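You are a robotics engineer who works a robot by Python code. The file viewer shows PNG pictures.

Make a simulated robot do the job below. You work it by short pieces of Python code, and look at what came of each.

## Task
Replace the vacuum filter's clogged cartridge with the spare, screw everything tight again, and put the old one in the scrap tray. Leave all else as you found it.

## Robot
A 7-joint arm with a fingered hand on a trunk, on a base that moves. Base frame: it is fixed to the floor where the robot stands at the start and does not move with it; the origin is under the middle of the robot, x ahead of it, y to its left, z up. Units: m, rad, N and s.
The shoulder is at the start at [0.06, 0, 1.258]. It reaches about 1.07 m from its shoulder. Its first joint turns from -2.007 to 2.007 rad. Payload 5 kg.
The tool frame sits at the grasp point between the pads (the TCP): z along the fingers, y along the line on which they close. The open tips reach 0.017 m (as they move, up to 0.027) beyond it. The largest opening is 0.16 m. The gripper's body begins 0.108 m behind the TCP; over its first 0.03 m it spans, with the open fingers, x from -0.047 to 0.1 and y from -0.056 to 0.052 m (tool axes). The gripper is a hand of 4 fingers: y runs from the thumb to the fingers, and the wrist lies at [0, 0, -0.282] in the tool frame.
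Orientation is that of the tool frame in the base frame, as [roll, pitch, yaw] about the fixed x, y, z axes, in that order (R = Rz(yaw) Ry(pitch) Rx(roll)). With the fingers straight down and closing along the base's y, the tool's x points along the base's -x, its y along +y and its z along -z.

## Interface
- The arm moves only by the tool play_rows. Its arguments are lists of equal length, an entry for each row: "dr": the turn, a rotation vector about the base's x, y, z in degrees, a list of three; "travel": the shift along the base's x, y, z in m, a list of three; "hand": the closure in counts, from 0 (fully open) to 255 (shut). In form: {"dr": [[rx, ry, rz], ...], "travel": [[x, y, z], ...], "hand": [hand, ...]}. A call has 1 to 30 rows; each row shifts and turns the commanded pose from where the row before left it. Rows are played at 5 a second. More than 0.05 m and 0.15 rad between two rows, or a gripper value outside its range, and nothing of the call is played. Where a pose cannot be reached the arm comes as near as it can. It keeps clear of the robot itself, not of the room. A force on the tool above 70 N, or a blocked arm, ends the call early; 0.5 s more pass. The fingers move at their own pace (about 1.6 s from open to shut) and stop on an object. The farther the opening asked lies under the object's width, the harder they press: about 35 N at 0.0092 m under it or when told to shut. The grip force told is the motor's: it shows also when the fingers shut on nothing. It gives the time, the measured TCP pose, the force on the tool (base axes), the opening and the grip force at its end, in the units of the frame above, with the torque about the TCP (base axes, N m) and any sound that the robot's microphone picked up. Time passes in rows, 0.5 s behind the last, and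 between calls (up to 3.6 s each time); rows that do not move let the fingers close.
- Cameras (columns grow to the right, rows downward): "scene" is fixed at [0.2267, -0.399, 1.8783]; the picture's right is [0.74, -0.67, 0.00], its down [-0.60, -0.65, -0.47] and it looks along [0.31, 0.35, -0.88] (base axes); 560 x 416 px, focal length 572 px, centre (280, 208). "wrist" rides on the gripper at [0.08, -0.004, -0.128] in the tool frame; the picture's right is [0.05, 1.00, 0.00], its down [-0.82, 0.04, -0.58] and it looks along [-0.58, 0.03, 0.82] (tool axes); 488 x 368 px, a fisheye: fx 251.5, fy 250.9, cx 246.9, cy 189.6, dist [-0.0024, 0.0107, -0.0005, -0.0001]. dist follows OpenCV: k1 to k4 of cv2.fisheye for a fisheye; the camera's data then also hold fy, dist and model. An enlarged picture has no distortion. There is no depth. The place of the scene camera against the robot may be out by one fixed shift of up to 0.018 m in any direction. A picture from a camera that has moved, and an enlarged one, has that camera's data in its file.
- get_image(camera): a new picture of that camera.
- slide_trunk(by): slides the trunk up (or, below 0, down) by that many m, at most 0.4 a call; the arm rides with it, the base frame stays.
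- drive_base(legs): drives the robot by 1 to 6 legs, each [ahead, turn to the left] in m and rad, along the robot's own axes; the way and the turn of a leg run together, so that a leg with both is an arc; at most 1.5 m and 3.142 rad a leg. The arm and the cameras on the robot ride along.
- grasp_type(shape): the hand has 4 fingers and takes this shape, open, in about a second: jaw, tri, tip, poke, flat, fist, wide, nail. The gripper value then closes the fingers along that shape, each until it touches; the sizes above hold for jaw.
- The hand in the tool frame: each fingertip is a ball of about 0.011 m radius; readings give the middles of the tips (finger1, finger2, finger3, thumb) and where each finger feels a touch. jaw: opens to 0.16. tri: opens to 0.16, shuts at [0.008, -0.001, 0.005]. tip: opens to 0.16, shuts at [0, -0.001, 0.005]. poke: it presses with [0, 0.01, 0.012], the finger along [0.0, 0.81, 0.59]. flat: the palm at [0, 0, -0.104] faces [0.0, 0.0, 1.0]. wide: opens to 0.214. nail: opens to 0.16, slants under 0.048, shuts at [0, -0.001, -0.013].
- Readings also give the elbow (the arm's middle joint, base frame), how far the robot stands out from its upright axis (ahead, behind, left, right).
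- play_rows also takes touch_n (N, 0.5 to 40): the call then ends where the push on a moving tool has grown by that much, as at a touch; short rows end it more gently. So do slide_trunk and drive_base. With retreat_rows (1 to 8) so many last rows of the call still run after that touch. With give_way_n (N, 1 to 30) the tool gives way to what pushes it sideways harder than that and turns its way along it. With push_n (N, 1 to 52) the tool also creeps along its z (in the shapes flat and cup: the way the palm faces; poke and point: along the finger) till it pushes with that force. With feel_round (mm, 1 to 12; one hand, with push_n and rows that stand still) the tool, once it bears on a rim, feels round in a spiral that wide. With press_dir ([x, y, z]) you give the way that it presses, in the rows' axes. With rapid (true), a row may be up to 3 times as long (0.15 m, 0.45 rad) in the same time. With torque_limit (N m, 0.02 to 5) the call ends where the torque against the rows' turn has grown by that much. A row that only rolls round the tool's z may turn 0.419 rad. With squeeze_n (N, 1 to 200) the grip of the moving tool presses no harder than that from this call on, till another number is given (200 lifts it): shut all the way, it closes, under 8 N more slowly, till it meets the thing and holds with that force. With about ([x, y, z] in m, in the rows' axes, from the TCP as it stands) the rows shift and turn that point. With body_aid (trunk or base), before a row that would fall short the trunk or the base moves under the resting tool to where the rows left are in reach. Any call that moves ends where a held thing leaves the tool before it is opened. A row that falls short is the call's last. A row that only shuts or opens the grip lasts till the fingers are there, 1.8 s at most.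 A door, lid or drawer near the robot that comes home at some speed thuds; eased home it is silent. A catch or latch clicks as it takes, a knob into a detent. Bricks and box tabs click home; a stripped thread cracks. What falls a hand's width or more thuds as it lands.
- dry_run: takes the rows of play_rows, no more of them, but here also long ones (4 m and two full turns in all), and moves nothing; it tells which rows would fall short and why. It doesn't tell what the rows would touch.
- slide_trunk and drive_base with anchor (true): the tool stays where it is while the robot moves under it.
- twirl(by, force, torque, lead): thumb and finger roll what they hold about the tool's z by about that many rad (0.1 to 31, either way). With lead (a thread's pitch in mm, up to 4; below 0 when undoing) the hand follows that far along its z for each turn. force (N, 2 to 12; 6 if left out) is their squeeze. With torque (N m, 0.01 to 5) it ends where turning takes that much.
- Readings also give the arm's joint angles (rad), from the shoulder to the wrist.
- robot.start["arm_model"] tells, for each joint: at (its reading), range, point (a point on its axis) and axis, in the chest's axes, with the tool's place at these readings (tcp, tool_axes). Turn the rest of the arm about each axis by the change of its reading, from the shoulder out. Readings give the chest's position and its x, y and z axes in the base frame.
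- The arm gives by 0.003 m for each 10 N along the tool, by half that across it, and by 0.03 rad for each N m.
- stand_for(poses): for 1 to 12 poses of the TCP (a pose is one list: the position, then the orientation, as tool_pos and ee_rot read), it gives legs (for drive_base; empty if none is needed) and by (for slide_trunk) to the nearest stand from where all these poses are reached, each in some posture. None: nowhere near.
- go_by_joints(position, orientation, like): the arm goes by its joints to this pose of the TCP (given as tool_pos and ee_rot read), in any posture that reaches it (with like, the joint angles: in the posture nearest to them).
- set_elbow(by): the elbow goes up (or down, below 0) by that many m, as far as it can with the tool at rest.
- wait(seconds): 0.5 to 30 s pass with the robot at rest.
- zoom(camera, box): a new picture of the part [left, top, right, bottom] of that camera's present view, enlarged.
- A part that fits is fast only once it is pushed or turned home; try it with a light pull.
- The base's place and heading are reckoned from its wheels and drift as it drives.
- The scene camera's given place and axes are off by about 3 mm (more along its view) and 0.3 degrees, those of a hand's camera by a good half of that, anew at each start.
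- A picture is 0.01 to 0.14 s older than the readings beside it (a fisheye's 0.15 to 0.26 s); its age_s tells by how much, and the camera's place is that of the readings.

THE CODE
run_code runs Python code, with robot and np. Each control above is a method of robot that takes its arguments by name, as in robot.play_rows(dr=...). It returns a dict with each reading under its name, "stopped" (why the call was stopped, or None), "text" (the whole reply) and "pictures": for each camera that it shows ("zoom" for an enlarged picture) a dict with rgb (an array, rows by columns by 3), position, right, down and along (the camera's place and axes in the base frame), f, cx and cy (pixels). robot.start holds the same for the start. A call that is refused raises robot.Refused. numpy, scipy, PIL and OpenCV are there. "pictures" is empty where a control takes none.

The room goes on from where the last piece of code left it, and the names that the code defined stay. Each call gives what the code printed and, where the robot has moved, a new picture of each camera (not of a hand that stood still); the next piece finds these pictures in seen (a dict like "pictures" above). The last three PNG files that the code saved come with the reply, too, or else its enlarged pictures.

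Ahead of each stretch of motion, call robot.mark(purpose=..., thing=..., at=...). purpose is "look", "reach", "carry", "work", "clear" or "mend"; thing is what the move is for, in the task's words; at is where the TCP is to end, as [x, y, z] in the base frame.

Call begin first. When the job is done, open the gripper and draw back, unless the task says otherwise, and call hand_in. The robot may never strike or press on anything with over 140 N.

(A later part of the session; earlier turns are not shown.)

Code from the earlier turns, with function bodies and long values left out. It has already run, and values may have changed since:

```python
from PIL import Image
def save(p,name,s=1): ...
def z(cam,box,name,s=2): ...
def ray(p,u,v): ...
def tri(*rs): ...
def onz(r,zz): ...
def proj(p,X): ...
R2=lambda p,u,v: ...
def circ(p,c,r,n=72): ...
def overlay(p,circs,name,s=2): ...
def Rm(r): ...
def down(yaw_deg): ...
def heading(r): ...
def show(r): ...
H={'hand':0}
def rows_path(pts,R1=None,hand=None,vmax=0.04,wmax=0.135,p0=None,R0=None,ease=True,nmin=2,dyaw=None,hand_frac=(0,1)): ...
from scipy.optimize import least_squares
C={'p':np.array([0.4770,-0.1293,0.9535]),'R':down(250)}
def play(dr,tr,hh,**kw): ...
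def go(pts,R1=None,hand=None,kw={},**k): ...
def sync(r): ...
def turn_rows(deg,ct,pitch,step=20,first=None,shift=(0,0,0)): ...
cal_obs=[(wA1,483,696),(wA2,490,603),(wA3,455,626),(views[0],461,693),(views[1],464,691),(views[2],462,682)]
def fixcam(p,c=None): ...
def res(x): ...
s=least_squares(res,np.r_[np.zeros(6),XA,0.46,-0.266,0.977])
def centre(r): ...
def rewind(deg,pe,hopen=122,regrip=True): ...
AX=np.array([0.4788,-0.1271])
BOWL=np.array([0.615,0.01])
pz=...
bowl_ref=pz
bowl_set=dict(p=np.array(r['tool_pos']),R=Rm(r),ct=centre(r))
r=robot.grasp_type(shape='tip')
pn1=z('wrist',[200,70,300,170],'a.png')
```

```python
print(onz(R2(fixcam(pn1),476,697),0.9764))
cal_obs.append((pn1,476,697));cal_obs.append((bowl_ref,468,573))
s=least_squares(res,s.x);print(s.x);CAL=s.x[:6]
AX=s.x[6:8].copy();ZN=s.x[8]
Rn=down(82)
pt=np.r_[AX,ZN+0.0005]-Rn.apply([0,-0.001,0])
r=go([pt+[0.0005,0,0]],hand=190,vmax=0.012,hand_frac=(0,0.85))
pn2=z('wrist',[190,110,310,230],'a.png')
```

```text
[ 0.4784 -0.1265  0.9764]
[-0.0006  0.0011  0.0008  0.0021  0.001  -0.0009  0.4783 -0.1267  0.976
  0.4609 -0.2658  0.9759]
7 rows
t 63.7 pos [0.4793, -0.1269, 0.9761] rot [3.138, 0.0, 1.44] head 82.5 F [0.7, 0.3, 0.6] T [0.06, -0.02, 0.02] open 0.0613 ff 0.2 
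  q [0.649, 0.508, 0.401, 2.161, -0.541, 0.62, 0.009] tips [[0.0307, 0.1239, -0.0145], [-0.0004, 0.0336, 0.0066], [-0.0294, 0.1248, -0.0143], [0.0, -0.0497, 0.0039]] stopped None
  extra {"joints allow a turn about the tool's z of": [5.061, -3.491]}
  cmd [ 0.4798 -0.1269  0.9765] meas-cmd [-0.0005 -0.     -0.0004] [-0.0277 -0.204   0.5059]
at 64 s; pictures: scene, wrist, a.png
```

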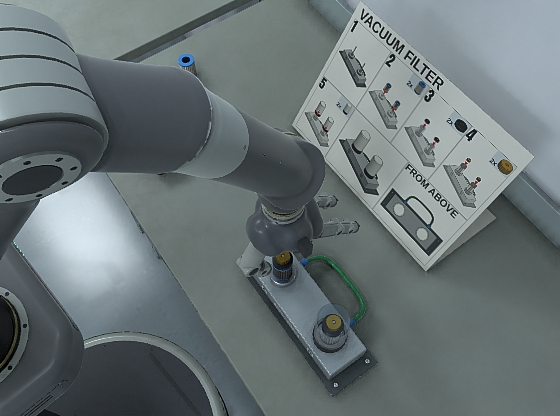

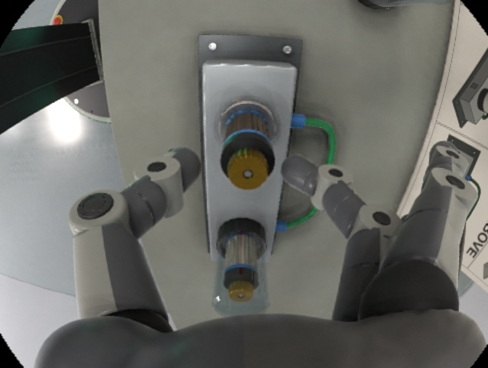

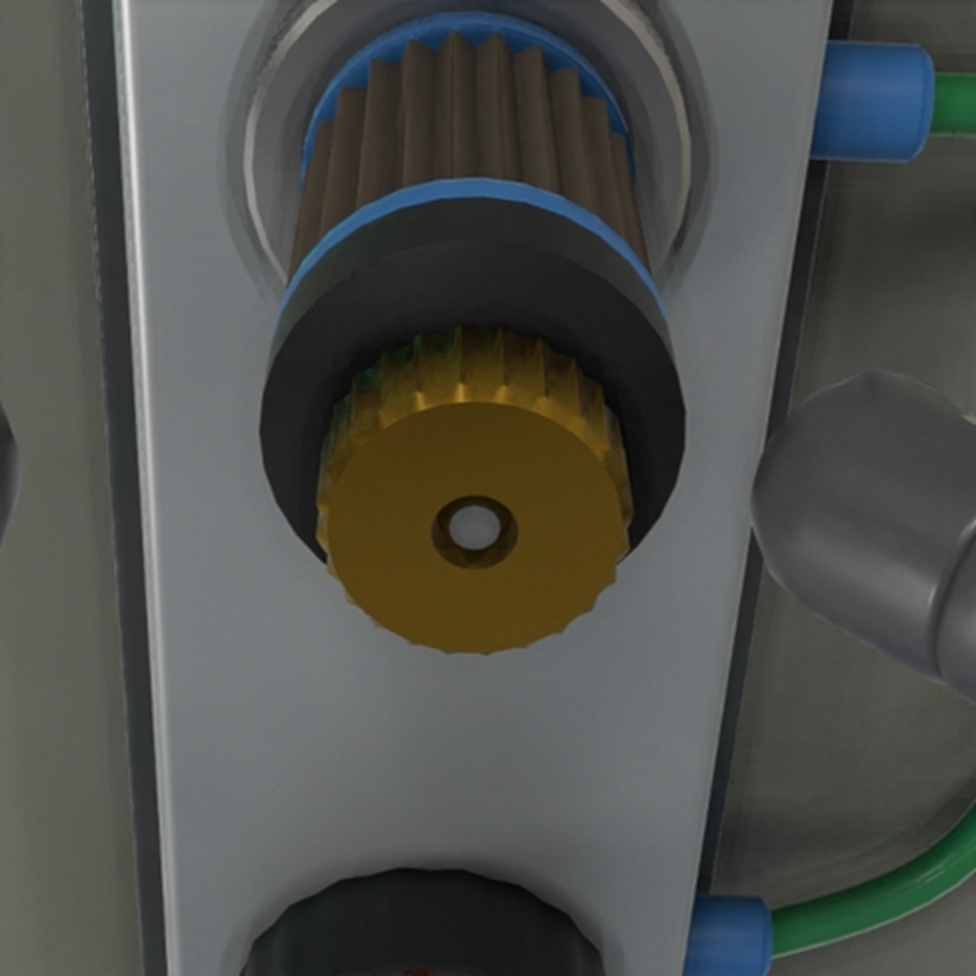

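```python
print(onz(R2(fixcam(pn2),474,532),ZN))
robot.mark(purpose='work',thing='brass nut (unscrew)',at=[*AX,0.982])
r=play([[0,0,0]]*5,[[0,0,0.0014]]+[[0,0,0]]*4,[195]+[255]*4,squeeze_n=20)
```

```text
[ 0.4789 -0.1278  0.976 ]
t 66.6 pos [0.4784, -0.127, 0.9767] rot [3.134, 0.0, 1.439] head 82.4 F [-1.1, 0.5, 1.8] T [-0.04, -0.11, -0.01] open 0.0229 ff 14.0 
  q [0.649, 0.504, 0.403, 2.164, -0.539, 0.616, 0.01] tips [[0.0298, 0.1082, -0.0028], [-0.0002, 0.0207, 0.0044], [-0.0305, 0.1063, -0.0019], [-0.0001, -0.0207, 0.0037]] stopped None
  extra {'mean force': [-1.12, 0.31, 1.63], 'touch': [None, [0.0, 0.0165, 0.0106], None, [0.0007, -0.0115, 0.0047]], "joints allow a turn about the tool's z of": [5.061, -3.491]}
  cmd [ 0.4798 -0.1269  0.9779] meas-cmd [-0.0014 -0.0001 -0.0012] [-0.0589 -0.431   0.4486]
at 67 s; pictures: scene, wrist
```

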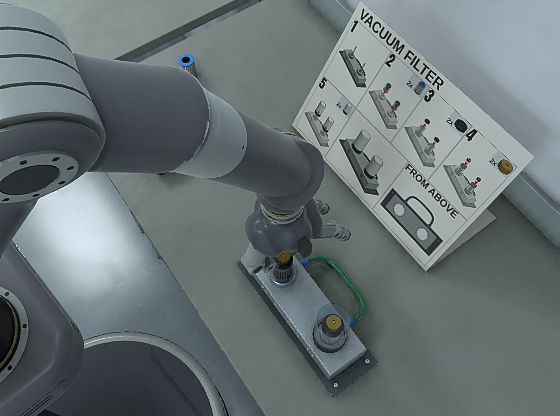

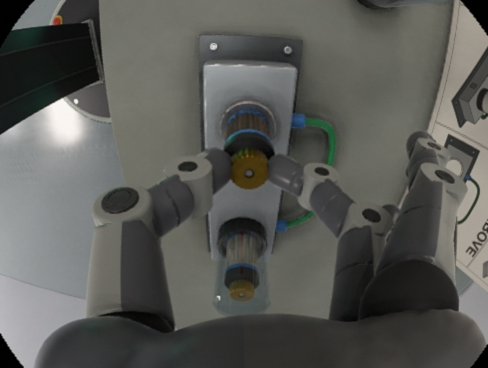

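```python
pn3=z('wrist',[190,110,310,230],'a.png')
ps=z('scene',[240,225,330,292],'b.png')
```

```text
at 67 s; pictures: a.png, b.png
```

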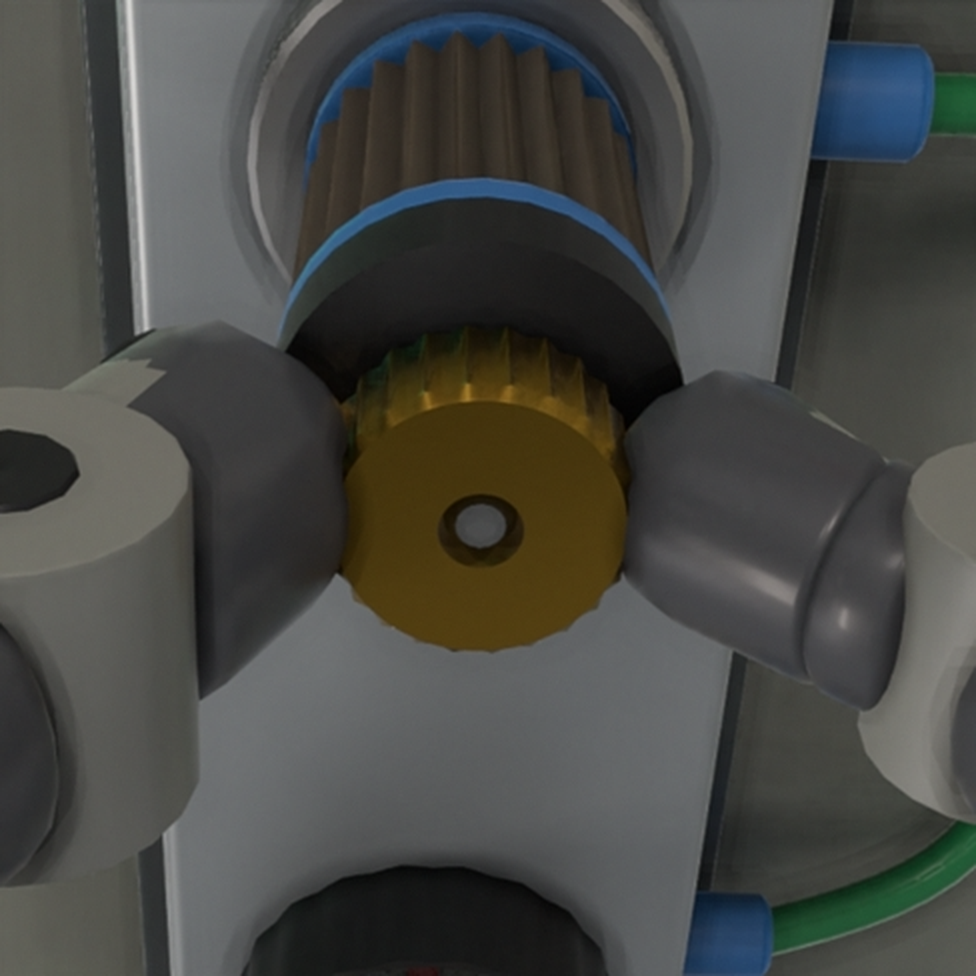

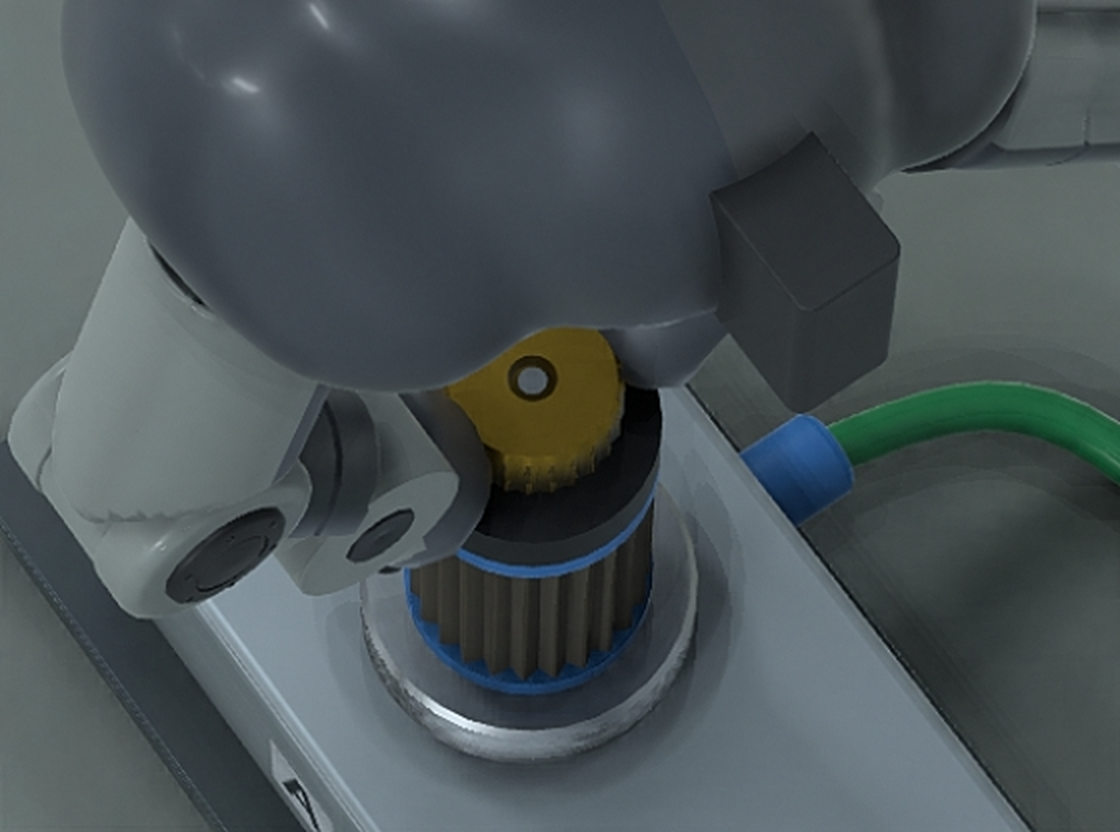

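```python
r=play([[0,0,2]],[[0,0,0.001]],[255],torque_limit=0.8)
for i in range(3):
    r=play([[0,0,2.5]],[[0,0,0]],[255],torque_limit=0.8)
pn4=z('wrist',[190,110,310,230],'a.png')
```

```text
t 67.3 pos [0.4784, -0.1274, 0.9769] rot [3.137, 0.001, 1.471] head 84.3 F [-3.1, 1.4, 0.1] T [-0.05, -0.12, -0.07] open 0.022 ff 19.8 
  q [0.654, 0.506, 0.408, 2.164, -0.546, 0.62, -0.016] tips [[0.0291, 0.1003, 0.0019], [-0.0002, 0.0207, 0.0044], [-0.0302, 0.1016, 0.0022], [-0.0001, -0.0207, 0.0037]] stopped None
  extra {'touch': [None, [-0.0001, 0.0165, 0.0128], None, [0.0003, -0.0112, 0.0032]], "joints allow a turn about the tool's z of": [5.061, -3.316]}
  cmd [ 0.4798 -0.1269  0.9789] meas-cmd [-0.0014 -0.0005 -0.002 ] [-0.0839 -0.2559  0.2822]
t 67.8 pos [0.478, -0.1273, 0.9783] rot [3.134, 0.005, 1.509] head 86.5 F [-0.7, 1.1, 0.2] T [-0.04, -0.16, -0.14] open 0.0216 ff 20.3 
  q [0.656, 0.506, 0.412, 2.166, -0.559, 0.62, -0.042] tips [[0.0301, 0.0952, 0.0043], [-0.0002, 0.0207, 0.0044], [-0.0288, 0.0945, 0.0032], [-0.0001, -0.0207, 0.0037]] stopped None
  extra {'touch': [None, [0.0, 0.0174, 0.0128], None, [-0.0011, -0.0108, 0.0047]], "joints allow a turn about the tool's z of": [5.061, -3.316]}
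  cmd [ 0.4798 -0.1269  0.9789] meas-cmd [-0.0018 -0.0004 -0.0006] [-0.3126 -0.4166 -0.0396]
t 68.3 pos [0.478, -0.1269, 0.9782] rot [3.135, 0.005, 1.55] head 88.8 F [-2.1, -0.7, 0.7] T [-0.06, -0.13, -0.18] open 0.0216 ff 20.3 
  q [0.665, 0.508, 0.422, 2.164, -0.565, 0.625, -0.079] tips [[0.0301, 0.0952, 0.0043], [-0.0002, 0.0207, 0.0044], [-0.0288, 0.0945, 0.0032], [-0.0001, -0.0207, 0.0037]] stopped None
  extra {'touch': [None, [-0.0009, 0.0159, 0.0121], None, [-0.0006, -0.0106, 0.0038]], "joints allow a turn about the tool's z of": [5.236, -3.316]}
  cmd [ 0.4798 -0.1269  0.9789] meas-cmd [-0.0018 -0.     -0.0007] [-0.2936 -0.3722 -0.1906]
t 68.8 pos [0.4791, -0.1269, 0.9775] rot [3.135, 0.002, 1.594] head 91.3 F [-1.8, -1.9, 0.1] T [-0.01, -0.12, -0.23] open 0.0216 ff 19.7 
  q [0.675, 0.51, 0.433, 2.166, -0.572, 0.621, -0.115] tips [[0.0301, 0.0952, 0.0043], [-0.0002, 0.0207, 0.0044], [-0.0288, 0.0945, 0.0032], [-0.0001, -0.0207, 0.0037]] stopped None
  extra {'touch': [None, [-0.0014, 0.0159, 0.0099], None, [-0.0014, -0.0107, 0.0036]], "joints allow a turn about the tool's z of": [5.236, -3.316]}
  cmd [ 0.4798 -0.1269  0.9789] meas-cmd [-0.0007 -0.     -0.0014] [-0.1052 -0.3804 -0.1701]
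at 69 s; pictures: scene, wrist, a.png
```

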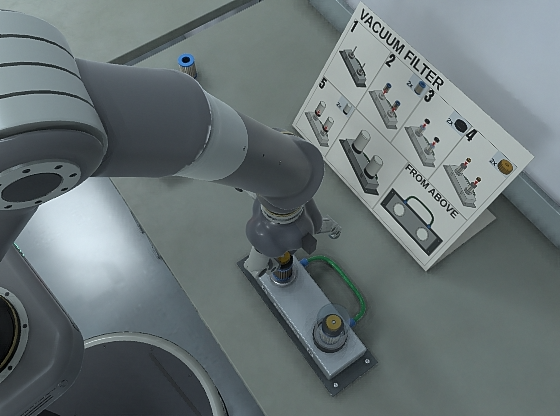

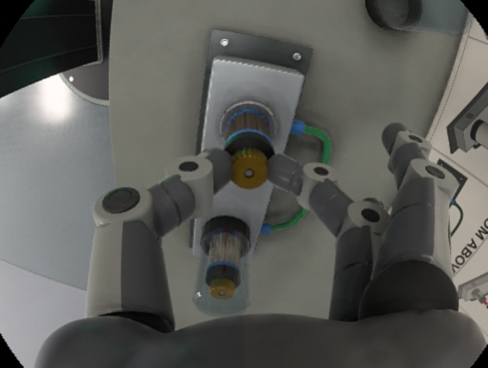

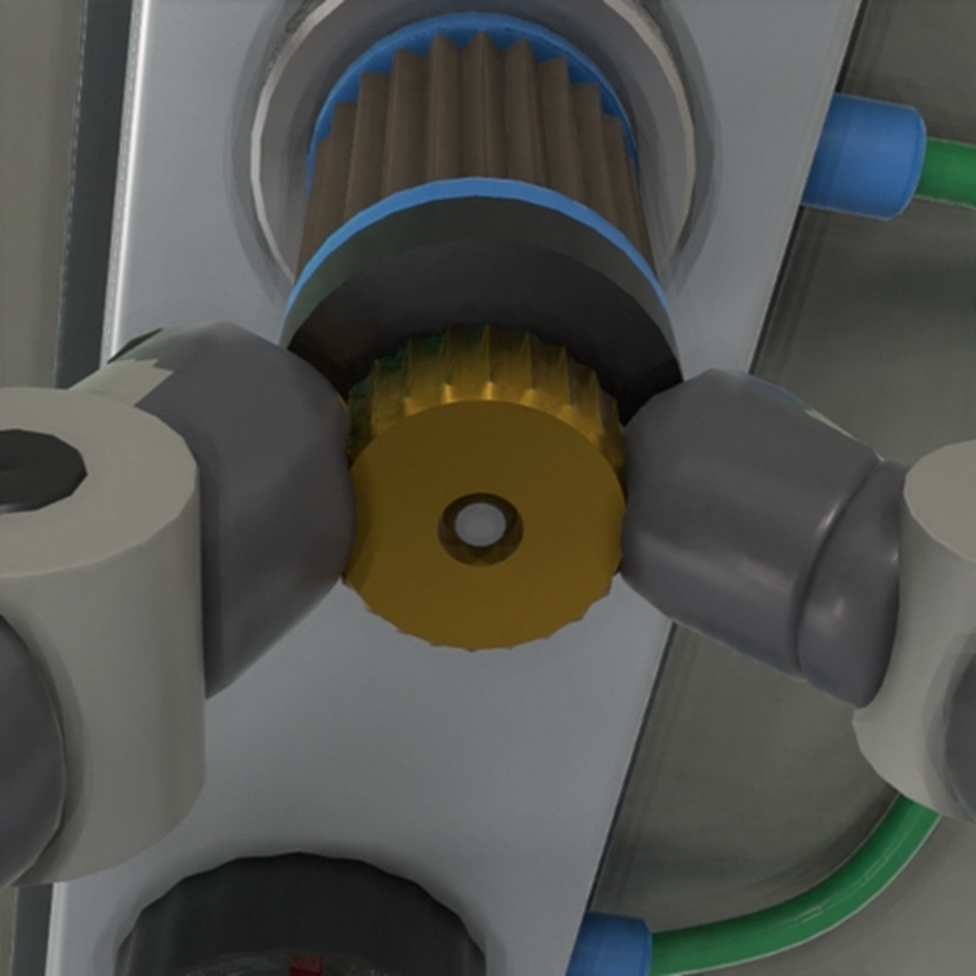

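```python
robot.mark(purpose='mend',thing='brass nut (grip higher, clear of the cap)',at=[*AX,0.9795])
r=play([[0,0,0]]*6,[[0,0,0],[-0.0005,0,0.0009]]+[[0,0,0]]*4,[208,208]+[255]*4,squeeze_n=30)
```

```text
t 71.7 pos [0.4797, -0.1278, 0.9774] rot [3.13, 0.002, 1.598] head 91.6 F [-0.4, 0.9, -0.8] T [0.0, -0.25, -0.06] open 0.02 ff 30.1 
  q [0.679, 0.508, 0.435, 2.168, -0.571, 0.618, -0.12] tips [[0.0292, 0.1027, 0.0026], [-0.0001, 0.02, 0.006], [-0.0306, 0.0978, 0.0035], [-0.0005, -0.0203, 0.0034]] stopped None
  extra {'mean force': [-0.25, 0.68, 0.06], 'touch': [None, [-0.0013, 0.0154, 0.0118], None, [-0.0009, -0.0119, 0.004]], "joints allow a turn about the tool's z of": [5.236, -3.316]}
  cmd [ 0.4793 -0.1269  0.9798] meas-cmd [ 0.0004 -0.0009 -0.0024] [-0.0968 -0.667   0.0593]
at 72 s; pictures: scene, wrist
```

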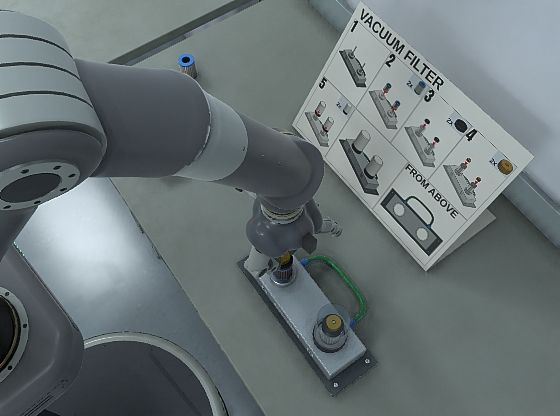

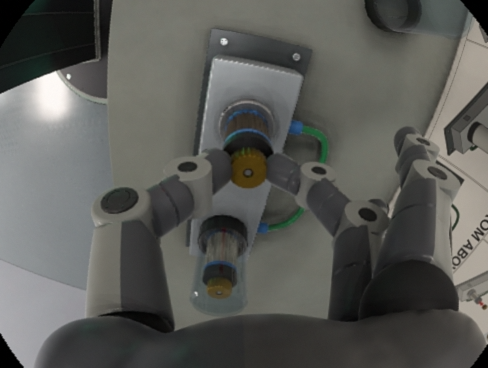

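```python
robot.mark(purpose='work',thing='brass nut (unscrew)',at=[*AX,0.982])
ims=[z('wrist',[215,135,285,205],'a.png',1)['rgb']]
for i in range(3):
    r=play([[0,0,5]],[[0,0,0.0002]],[255],torque_limit=0.8)
    ims.append(z('wrist',[215,135,285,205],'a.png',1)['rgb'])
Image.fromarray(np.vstack([np.hstack(ims[:2]),np.hstack(ims[2:])]).astype(np.uint8)).save('a.png')
```

```text
t 72.3 pos [0.4795, -0.1279, 0.9774] rot [3.135, -0.002, 1.681] head 96.3 F [0.4, 1.5, -0.5] T [-0.03, -0.21, -0.24] open 0.02 ff 29.9 
  q [0.698, 0.513, 0.456, 2.162, -0.585, 0.63, -0.201] tips [[0.0301, 0.0991, 0.003], [-0.0001, 0.02, 0.006], [-0.0296, 0.0957, 0.0053], [-0.0005, -0.0203, 0.0034]] stopped None
  extra {'touch': [None, [-0.0013, 0.0142, 0.0095], None, [-0.0012, -0.012, 0.0044]], "joints allow a turn about the tool's z of": [5.236, -3.142]}
  cmd [ 0.4793 -0.1269  0.98  ] meas-cmd [ 0.0002 -0.001  -0.0026] [ 0.156  -0.3626 -0.1862]
t 72.9 pos [0.4794, -0.125, 0.9773] rot [3.137, 0.004, 1.771] head 101.5 F [-1.9, 4.2, -2.9] T [0.03, -0.09, -0.17] open 0.02 ff 30.2 
  q [0.728, 0.52, 0.494, 2.166, -0.63, 0.641, -0.251] tips [[0.0301, 0.0991, 0.003], [-0.0001, 0.02, 0.006], [-0.0296, 0.0957, 0.0053], [-0.0005, -0.0203, 0.0034]] stopped None
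  extra {'touch': [None, [-0.0026, 0.0126, 0.007], None, [-0.0021, -0.0113, 0.0032]], "joints allow a turn about the tool's z of": [5.411, -3.142]}
  cmd [ 0.4793 -0.1269  0.9802] meas-cmd [ 0.0001  0.0019 -0.0029] [-0.1722 -0.3035 -0.0286]
t 73.5 pos [0.4791, -0.1245, 0.9774] rot [3.139, 0.001, 1.864] head 106.8 F [-3.6, 6.4, -1.8] T [0.07, -0.16, -0.15] open 0.0198 ff 30.0 
  q [0.74, 0.524, 0.511, 2.166, -0.648, 0.646, -0.328] tips [[0.0301, 0.0991, 0.003], [-0.0001, 0.02, 0.006], [-0.0296, 0.0957, 0.0053], [-0.0005, -0.0203, 0.0034]] stopped None
  extra {'touch': [None, [0.0, 0.0135, 0.0077], None, [-0.0013, -0.0122, 0.0035]], "joints allow a turn about the tool's z of": [5.411, -2.967]}
  cmd [ 0.4793 -0.1269  0.9804] meas-cmd [-0.0002  0.0024 -0.003 ] [-0.0123 -0.1587  0.2994]
at 73 s; pictures: scene, wrist, a.png
```

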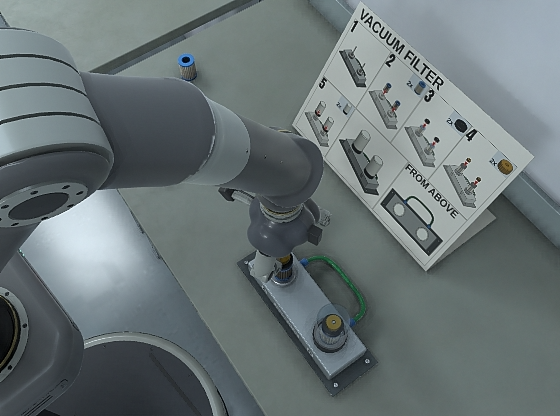

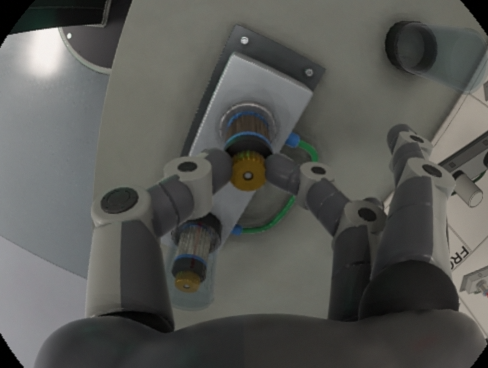

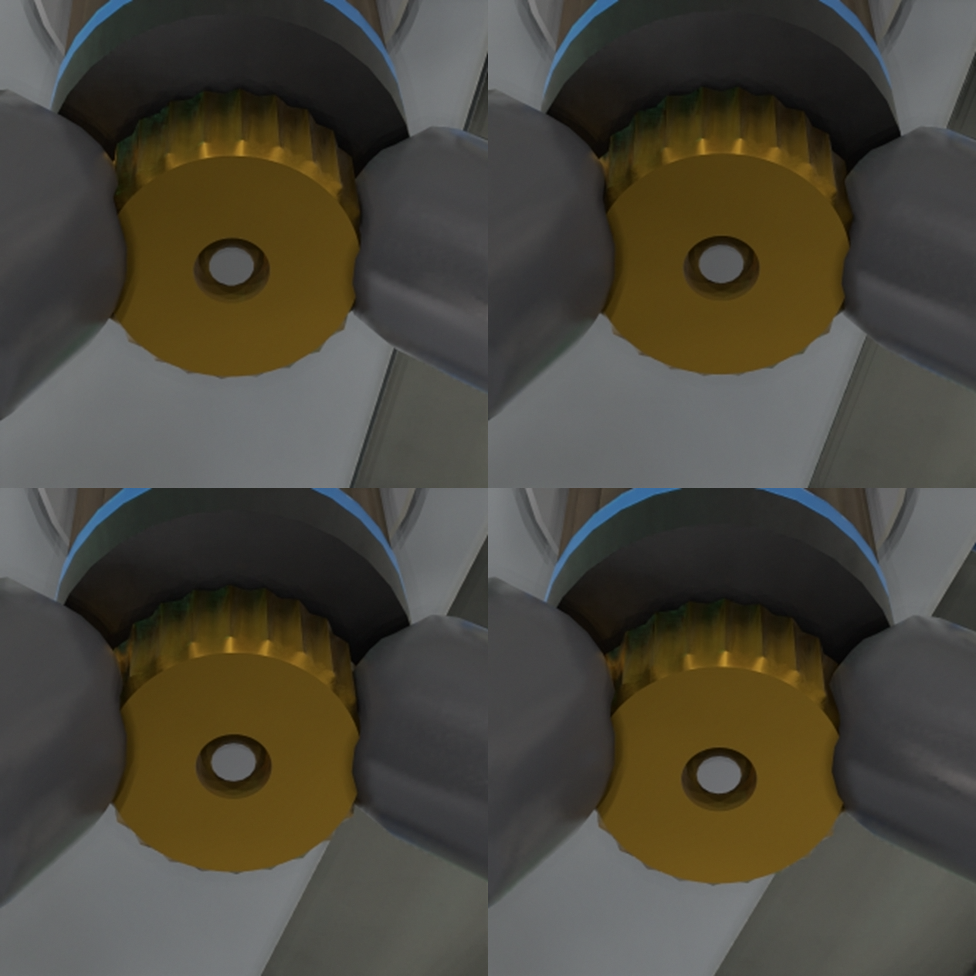

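```python
def sz(): return z('scene',[268,245,298,272],'t.png',1)['rgb']
def wz(): return z('wrist',[215,135,285,205],'t.png',1)['rgb']
i0=sz();j0=wz()
r=play([[0,0,7],[0,0,0]],[[0,0,0]]*2,[255]*2,torque_limit=0.8)
i1=sz();j1=wz()
Image.fromarray(np.hstack([i0,i1]).astype(np.uint8)).save('a.png');Image.fromarray(np.hstack([j0,j1]).astype(np.uint8)).save('b.png')
import os;os.remove('t.png')
```

```text
t 74.3 pos [0.4786, -0.1266, 0.9795] rot [3.137, -0.001, 1.984] head 113.7 F [-1.6, 1.8, -1.5] T [0.06, -0.19, -0.16] open 0.0197 ff 30.0 
  q [0.77, 0.532, 0.539, 2.162, -0.667, 0.654, -0.443] tips [[0.0301, 0.0991, 0.003], [-0.0001, 0.02, 0.006], [-0.0296, 0.0957, 0.0053], [-0.0005, -0.0203, 0.0034]] stopped None
  extra {'touch': [None, [0.0009, 0.015, 0.0118], None, [0.0013, -0.012, 0.0045]], "joints allow a turn about the tool's z of": [5.585, -2.793]}
  cmd [ 0.4793 -0.1269  0.9804] meas-cmd [-0.0007  0.0003 -0.0009] [ 0.1578 -0.2182  0.1747]
at 74 s; pictures: scene, wrist, a.png, b.png
```

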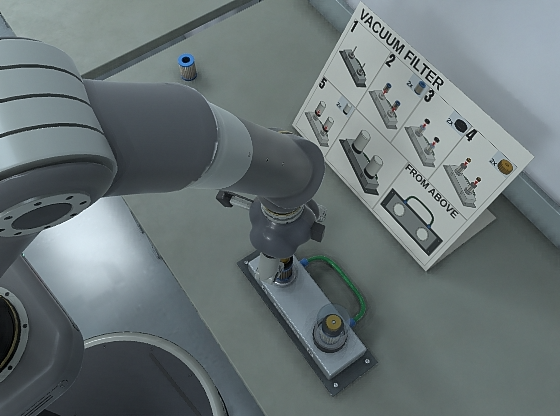

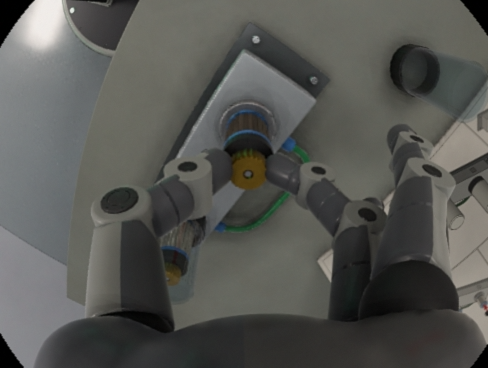

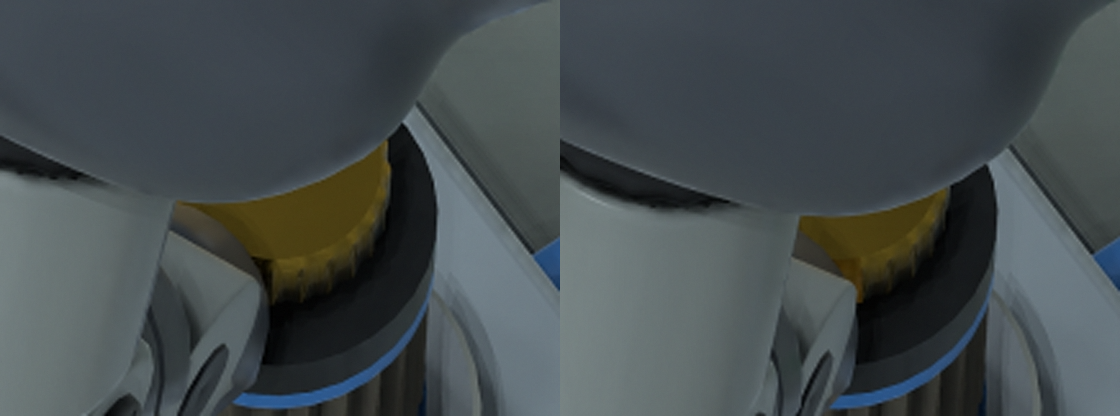

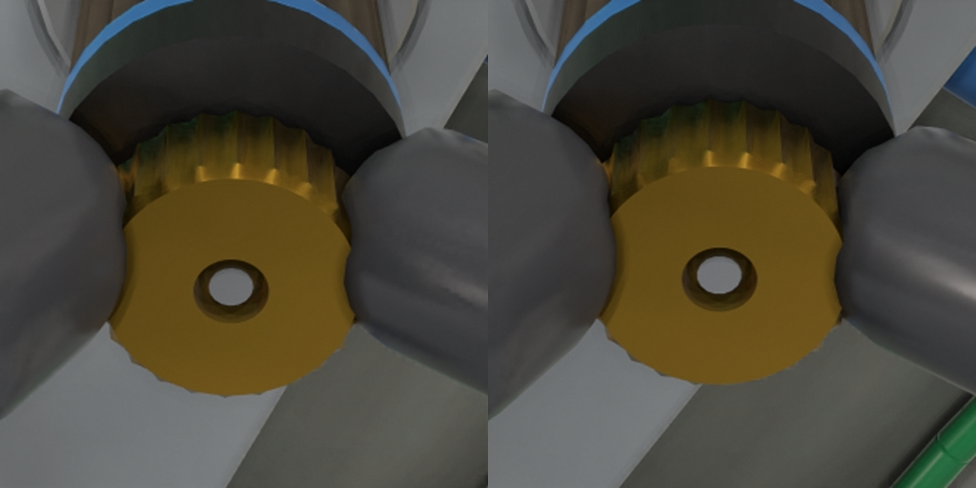

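```python
r=play([[0,0,0]],[[0,0,-0.0005]],[255],squeeze_n=200)
i0=sz()
r=robot.twirl(by=-1.7,force=12,torque=0.6,lead=-1.0);print(r['text']);sync(r)
i1=sz();j1=wz();os.remove('t.png')
Image.fromarray(np.hstack([i0,i1]).astype(np.uint8)).save('a.png');Image.fromarray(j1.astype(np.uint8)).save('b.png')
```

```text
t 74.8 pos [0.4786, -0.1267, 0.9795] rot [3.133, -0.002, 1.985] head 113.7 F [-2.4, 1.3, -1.4] T [0.14, -0.27, -0.1] open 0.0196 ff 35.1 
  q [0.771, 0.532, 0.541, 2.162, -0.665, 0.654, -0.447] tips [[0.0308, 0.0971, 0.004], [-0.0001, 0.02, 0.006], [-0.0305, 0.0941, 0.0043], [-0.0005, -0.0203, 0.0034]] stopped None
  extra {'touch': [None, [0.0007, 0.0151, 0.012], None, [0.0014, -0.0119, 0.0032]], "joints allow a turn about the tool's z of": [5.585, -2.793]}
  cmd [ 0.4793 -0.1269  0.9799] meas-cmd [-0.0007  0.0002 -0.0004] [ 0.3022 -0.4052  0.2316]
clock: 82.9
tool_pos: [0.4683, -0.1274, 0.9805]
ee_rot: [3.132, 0.0, -2.605]
contact_force: [0.3, -1.0, 0.0]
mean force: [-3.09, -4.23, -0.3]
torque: [0.01, 0.01, 0.01]
opening: 0.0283
finger_force: 0.0
shape: tip
fingertips: [[0.0295, 0.1237, -0.0146], [0.0004, 0.0253, 0.0072], [-0.0298, 0.1247, -0.0146], [0.0, -0.0275, 0.004]]
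touch: [-, -, -, [-0.0036, -0.0172, 0.0034]]
joint angles: [0.965, 0.59, 0.756, 2.185, -0.88, 0.731, -2.004]
elbow: [0.2184, -0.1787, 1.5609]
trunk travel left (down, up): [-0.865, 0.125]
robot x, y, heading: [-0.0004, -0.0013, 0.001]
stands out: [0.531, 0.302, 0.345, 0.345]
chest position: [-0.0004, -0.0009, 1.2548]
chest axes: [[1.0, -0.0001, -0.0001], [0.0001, 1.0, 0.0001], [0.0001, -0.0001, 1.0]]
fingers rolled: -1.693
strokes: 2
t 82.9 pos [0.4683, -0.1274, 0.9805] rot [3.132, 0.0, -2.605] head -149.3 F [0.3, -1.0, 0.0] T [0.01, 0.01, 0.01] open 0.0283 ff 0.0 
  q [0.965, 0.59, 0.756, 2.185, -0.88, 0.731, -2.004] tips [[0.0295, 0.1237, -0.0146], [0.0004, 0.0253, 0.0072], [-0.0298, 0.1247, -0.0146], [0.0, -0.0275, 0.004]] stopped None
  extra {'mean force': [-3.09, -4.23, -0.3], 'touch': [None, None, None, [-0.0036, -0.0172, 0.0034]], 'fingers rolled': -1.693, 'strokes': 2}
at 83 s; pictures: scene, wrist, a.png, b.png
```

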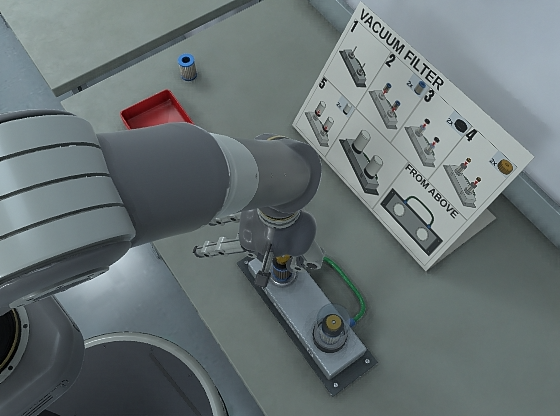

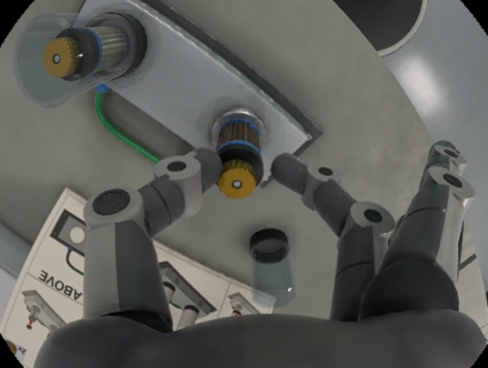

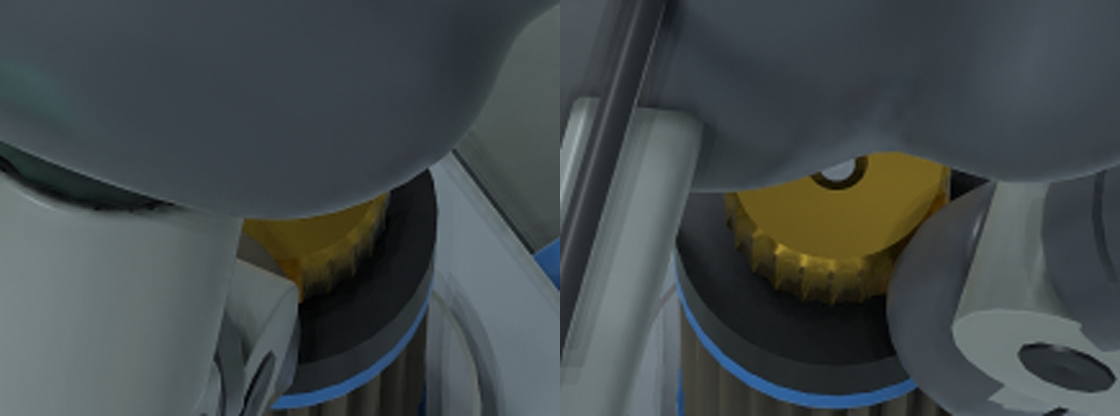

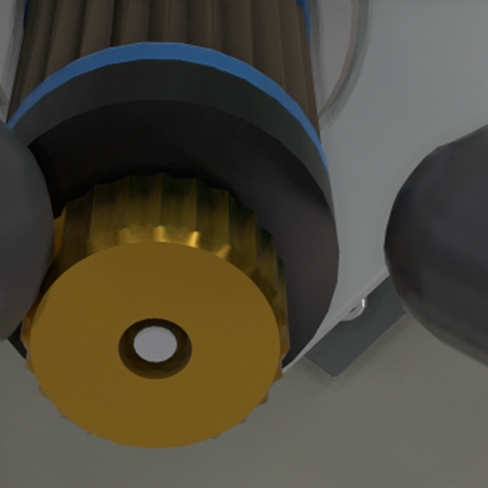

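```python
robot.mark(purpose='mend',thing='brass nut (grip higher, clear of the cap)',at=[*AX,0.9825])
H['hand']=205
pt=np.r_[AX,0.9828]
dr,tr,hh=rows_path([pt],down(195),185,p0=C['p'],R0=C['R'],vmax=0.005,hand_frac=(0,0.2))
n0=len(dr);dr2=[[0,0,-11.3]]+[[0,0,-22.6]]*4+[[0,0,-11.3]]
r=play(dr+dr2,tr+[[0,0,0]]*len(dr2),hh+[185]*4+[195,200])
pn5=z('wrist',[190,110,310,230],'a.png')
```

```text
t 85.3 pos [0.4782, -0.126, 0.9817] rot [-3.138, 0.001, 1.427] head 81.8 F [0.5, -0.1, 0.9] T [-0.02, -0.04, 0.0] open 0.0328 ff 0.1 
  q [0.517, 0.475, 0.255, 2.161, -0.387, 0.62, -0.106] tips [[0.03, 0.118, -0.0093], [-0.0007, 0.0281, 0.0071], [-0.0298, 0.1247, -0.0146], [-0.0002, -0.0295, 0.0036]] stopped None
  extra {"joints allow a turn about the tool's z of": [5.061, -3.316]}
  cmd [ 0.4783 -0.1267  0.9828] meas-cmd [-0.0001  0.0007 -0.0011] [-0.0276  0.2119 -0.239 ]
at 85 s; pictures: scene, wrist, a.png
```

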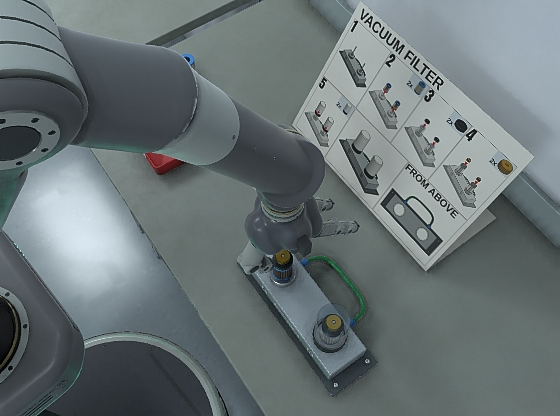

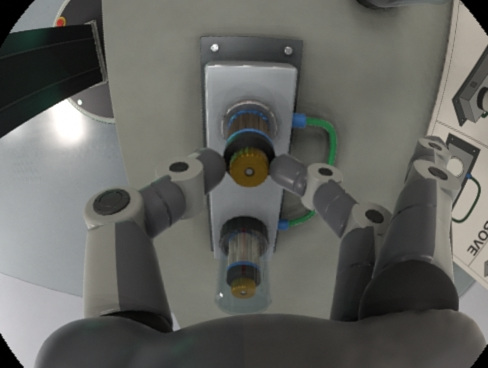

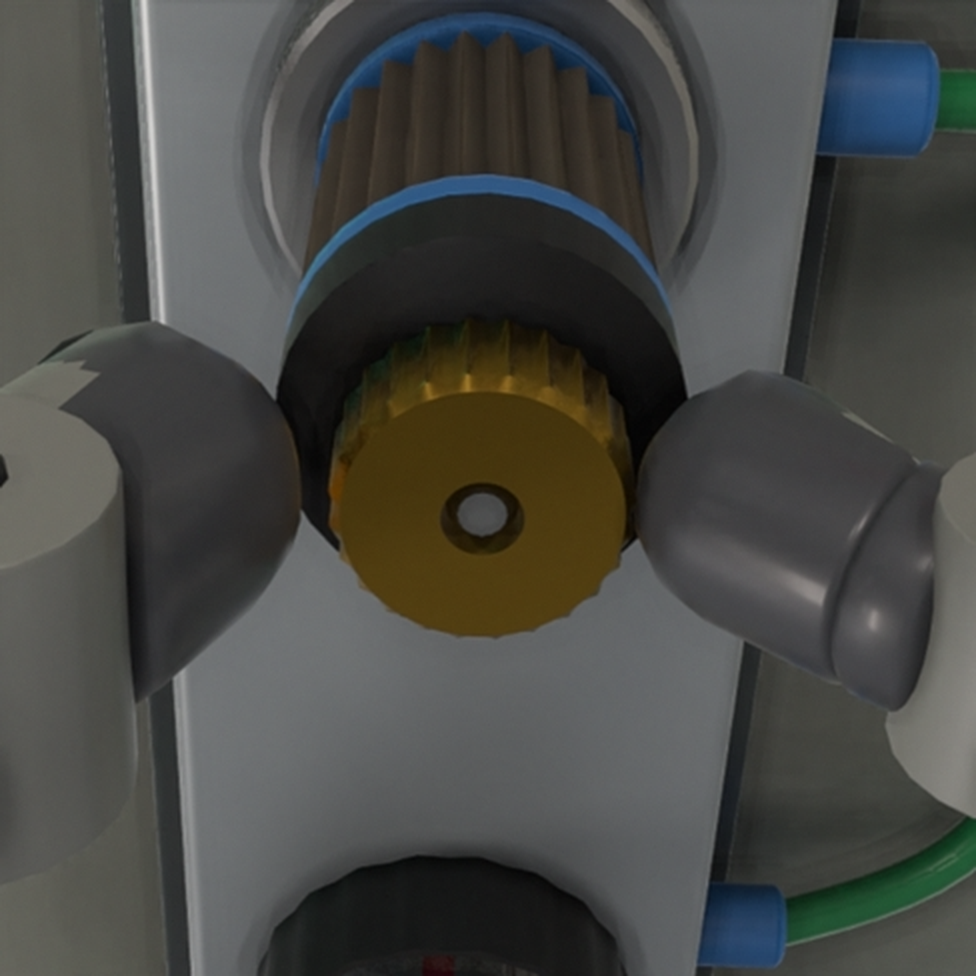

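```python
r=play([[0,0,0]]*5,[[0,0,0]]*5,[255]*5)
pn6=z('wrist',[190,110,310,230],'a.png')
```

```text
t 87.8 pos [0.4775, -0.1253, 0.9816] rot [-3.138, 0.0, 1.434] head 82.2 F [-1.3, -0.8, -2.4] T [0.02, -0.06, 0.01] open 0.0202 ff 34.8 
  q [0.518, 0.475, 0.255, 2.162, -0.389, 0.614, -0.11] tips [[0.0306, 0.1038, 0.0011], [-0.0001, 0.0203, 0.0065], [-0.0303, 0.0977, 0.0038], [0.0, -0.0187, 0.003]] stopped None
  extra {'mean force': [-0.27, 0.13, -0.07], 'touch': [None, [-0.0002, 0.0133, 0.0055], None, [0.0002, -0.0096, 0.0035]], "joints allow a turn about the tool's z of": [5.061, -3.316]}
  cmd [ 0.4783 -0.1267  0.9828] meas-cmd [-0.0008  0.0014 -0.0012] [0.0284 0.2039 0.1621]
at 88 s; pictures: scene, wrist, a.png
```

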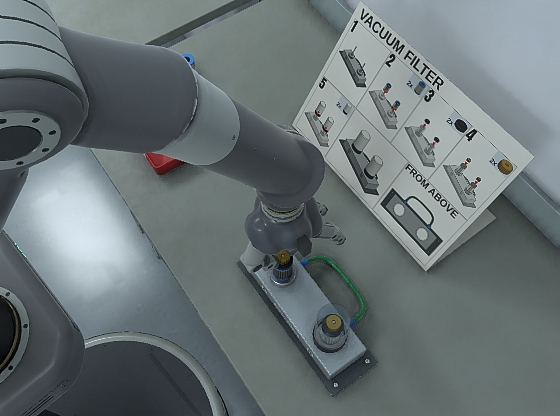

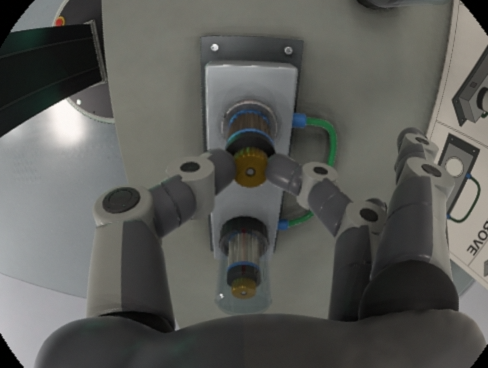

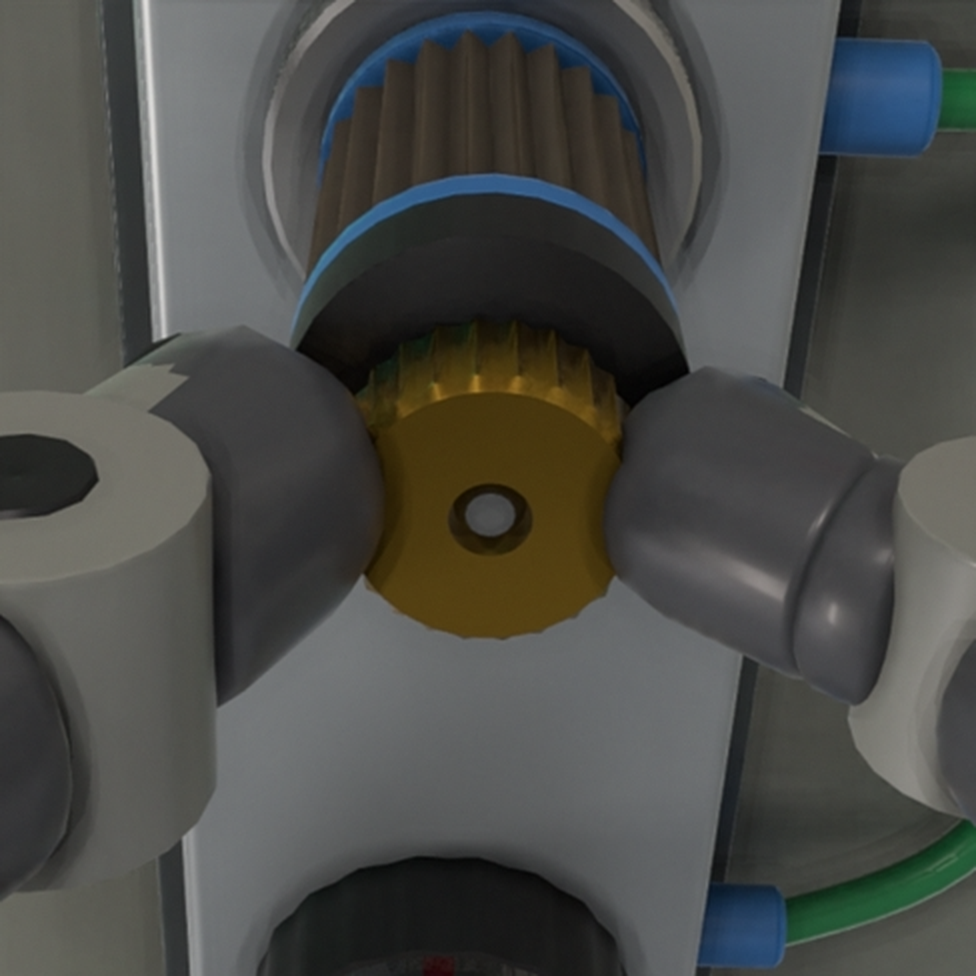

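```python
robot.mark(purpose='work',thing='brass nut (unscrew)',at=[*AX,0.985])
cn=np.array([0,0.0015,0])
ims=[wz()];sims=[sz()]
for i in range(3):
    dr,tr=turn_rows(6,cn,0.001)
    r=play(dr+[[0,0,0]],tr+[[0,0,0]],[255]*2,torque_limit=0.8)
    ims.append(wz());sims.append(sz())
os.remove('t.png')
Image.fromarray(np.vstack([np.hstack(ims[:2]),np.hstack(ims[2:])]).astype(np.uint8)).save('a.png')
Image.fromarray(np.vstack([np.hstack(sims[:2]),np.hstack(sims[2:])]).astype(np.uint8)).save('b.png')
```

```text
t 88.4 pos [0.4775, -0.1254, 0.9816] rot [3.139, 0.001, 1.536] head 88.0 F [-2.0, -0.1, -2.9] T [-0.02, -0.09, -0.3] open 0.0202 ff 34.3 
  q [0.539, 0.476, 0.278, 2.164, -0.41, 0.614, -0.194] tips [[0.0294, 0.0992, 0.0031], [-0.0001, 0.0203, 0.0065], [-0.0303, 0.0939, 0.0039], [0.0, -0.0187, 0.003]] stopped None
  extra {'touch': [None, [0.001, 0.0139, 0.0067], None, [-0.0005, -0.0105, 0.0031]], "joints allow a turn about the tool's z of": [5.236, -3.316]}
  cmd [ 0.4783 -0.1269  0.9828] meas-cmd [-0.0008  0.0015 -0.0012] [-0.0624 -0.1465  0.0064]
t 88.9 pos [0.477, -0.1259, 0.9811] rot [3.14, 0.003, 1.633] head 93.6 F [-2.8, 0.1, -1.9] T [-0.05, 0.0, -0.46] open 0.0202 ff 34.6 
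  q [0.557, 0.478, 0.298, 2.164, -0.429, 0.616, -0.276] tips [[0.03, 0.0989, 0.0033], [-0.0001, 0.0203, 0.0065], [-0.0301, 0.0939, 0.005], [0.0001, -0.0194, 0.0029]] stopped None
  extra {'touch': [None, [0.0016, 0.0133, 0.0065], None, [-0.0011, -0.0108, 0.0037]], "joints allow a turn about the tool's z of": [5.236, -3.142]}
  cmd [ 0.4783 -0.127   0.9828] meas-cmd [-0.0013  0.0011 -0.0017] [-0.1655 -0.1024 -0.4359]
t 89.4 pos [0.4779, -0.1225, 0.9822] rot [-3.139, -0.005, 1.745] head 100.0 F [-3.3, 5.2, -2.0] T [0.07, -0.06, -0.05] open 0.0198 ff 34.7 
  q [0.583, 0.483, 0.328, 2.161, -0.447, 0.63, -0.377] tips [[0.03, 0.0989, 0.0033], [-0.0003, 0.0197, 0.0052], [-0.0301, 0.0939, 0.005], [0.0001, -0.0194, 0.0029]] stopped None
  extra {'touch': [None, [-0.0027, 0.013, 0.0051], None, [-0.0016, -0.0113, 0.0037]], "joints allow a turn about the tool's z of": [5.411, -3.142]}
  cmd [ 0.4783 -0.1272  0.9829] meas-cmd [-0.0004  0.0047 -0.0007] [ 0.2564  0.196  -0.0185]
at 89 s; pictures: scene, wrist, a.png, b.png
```

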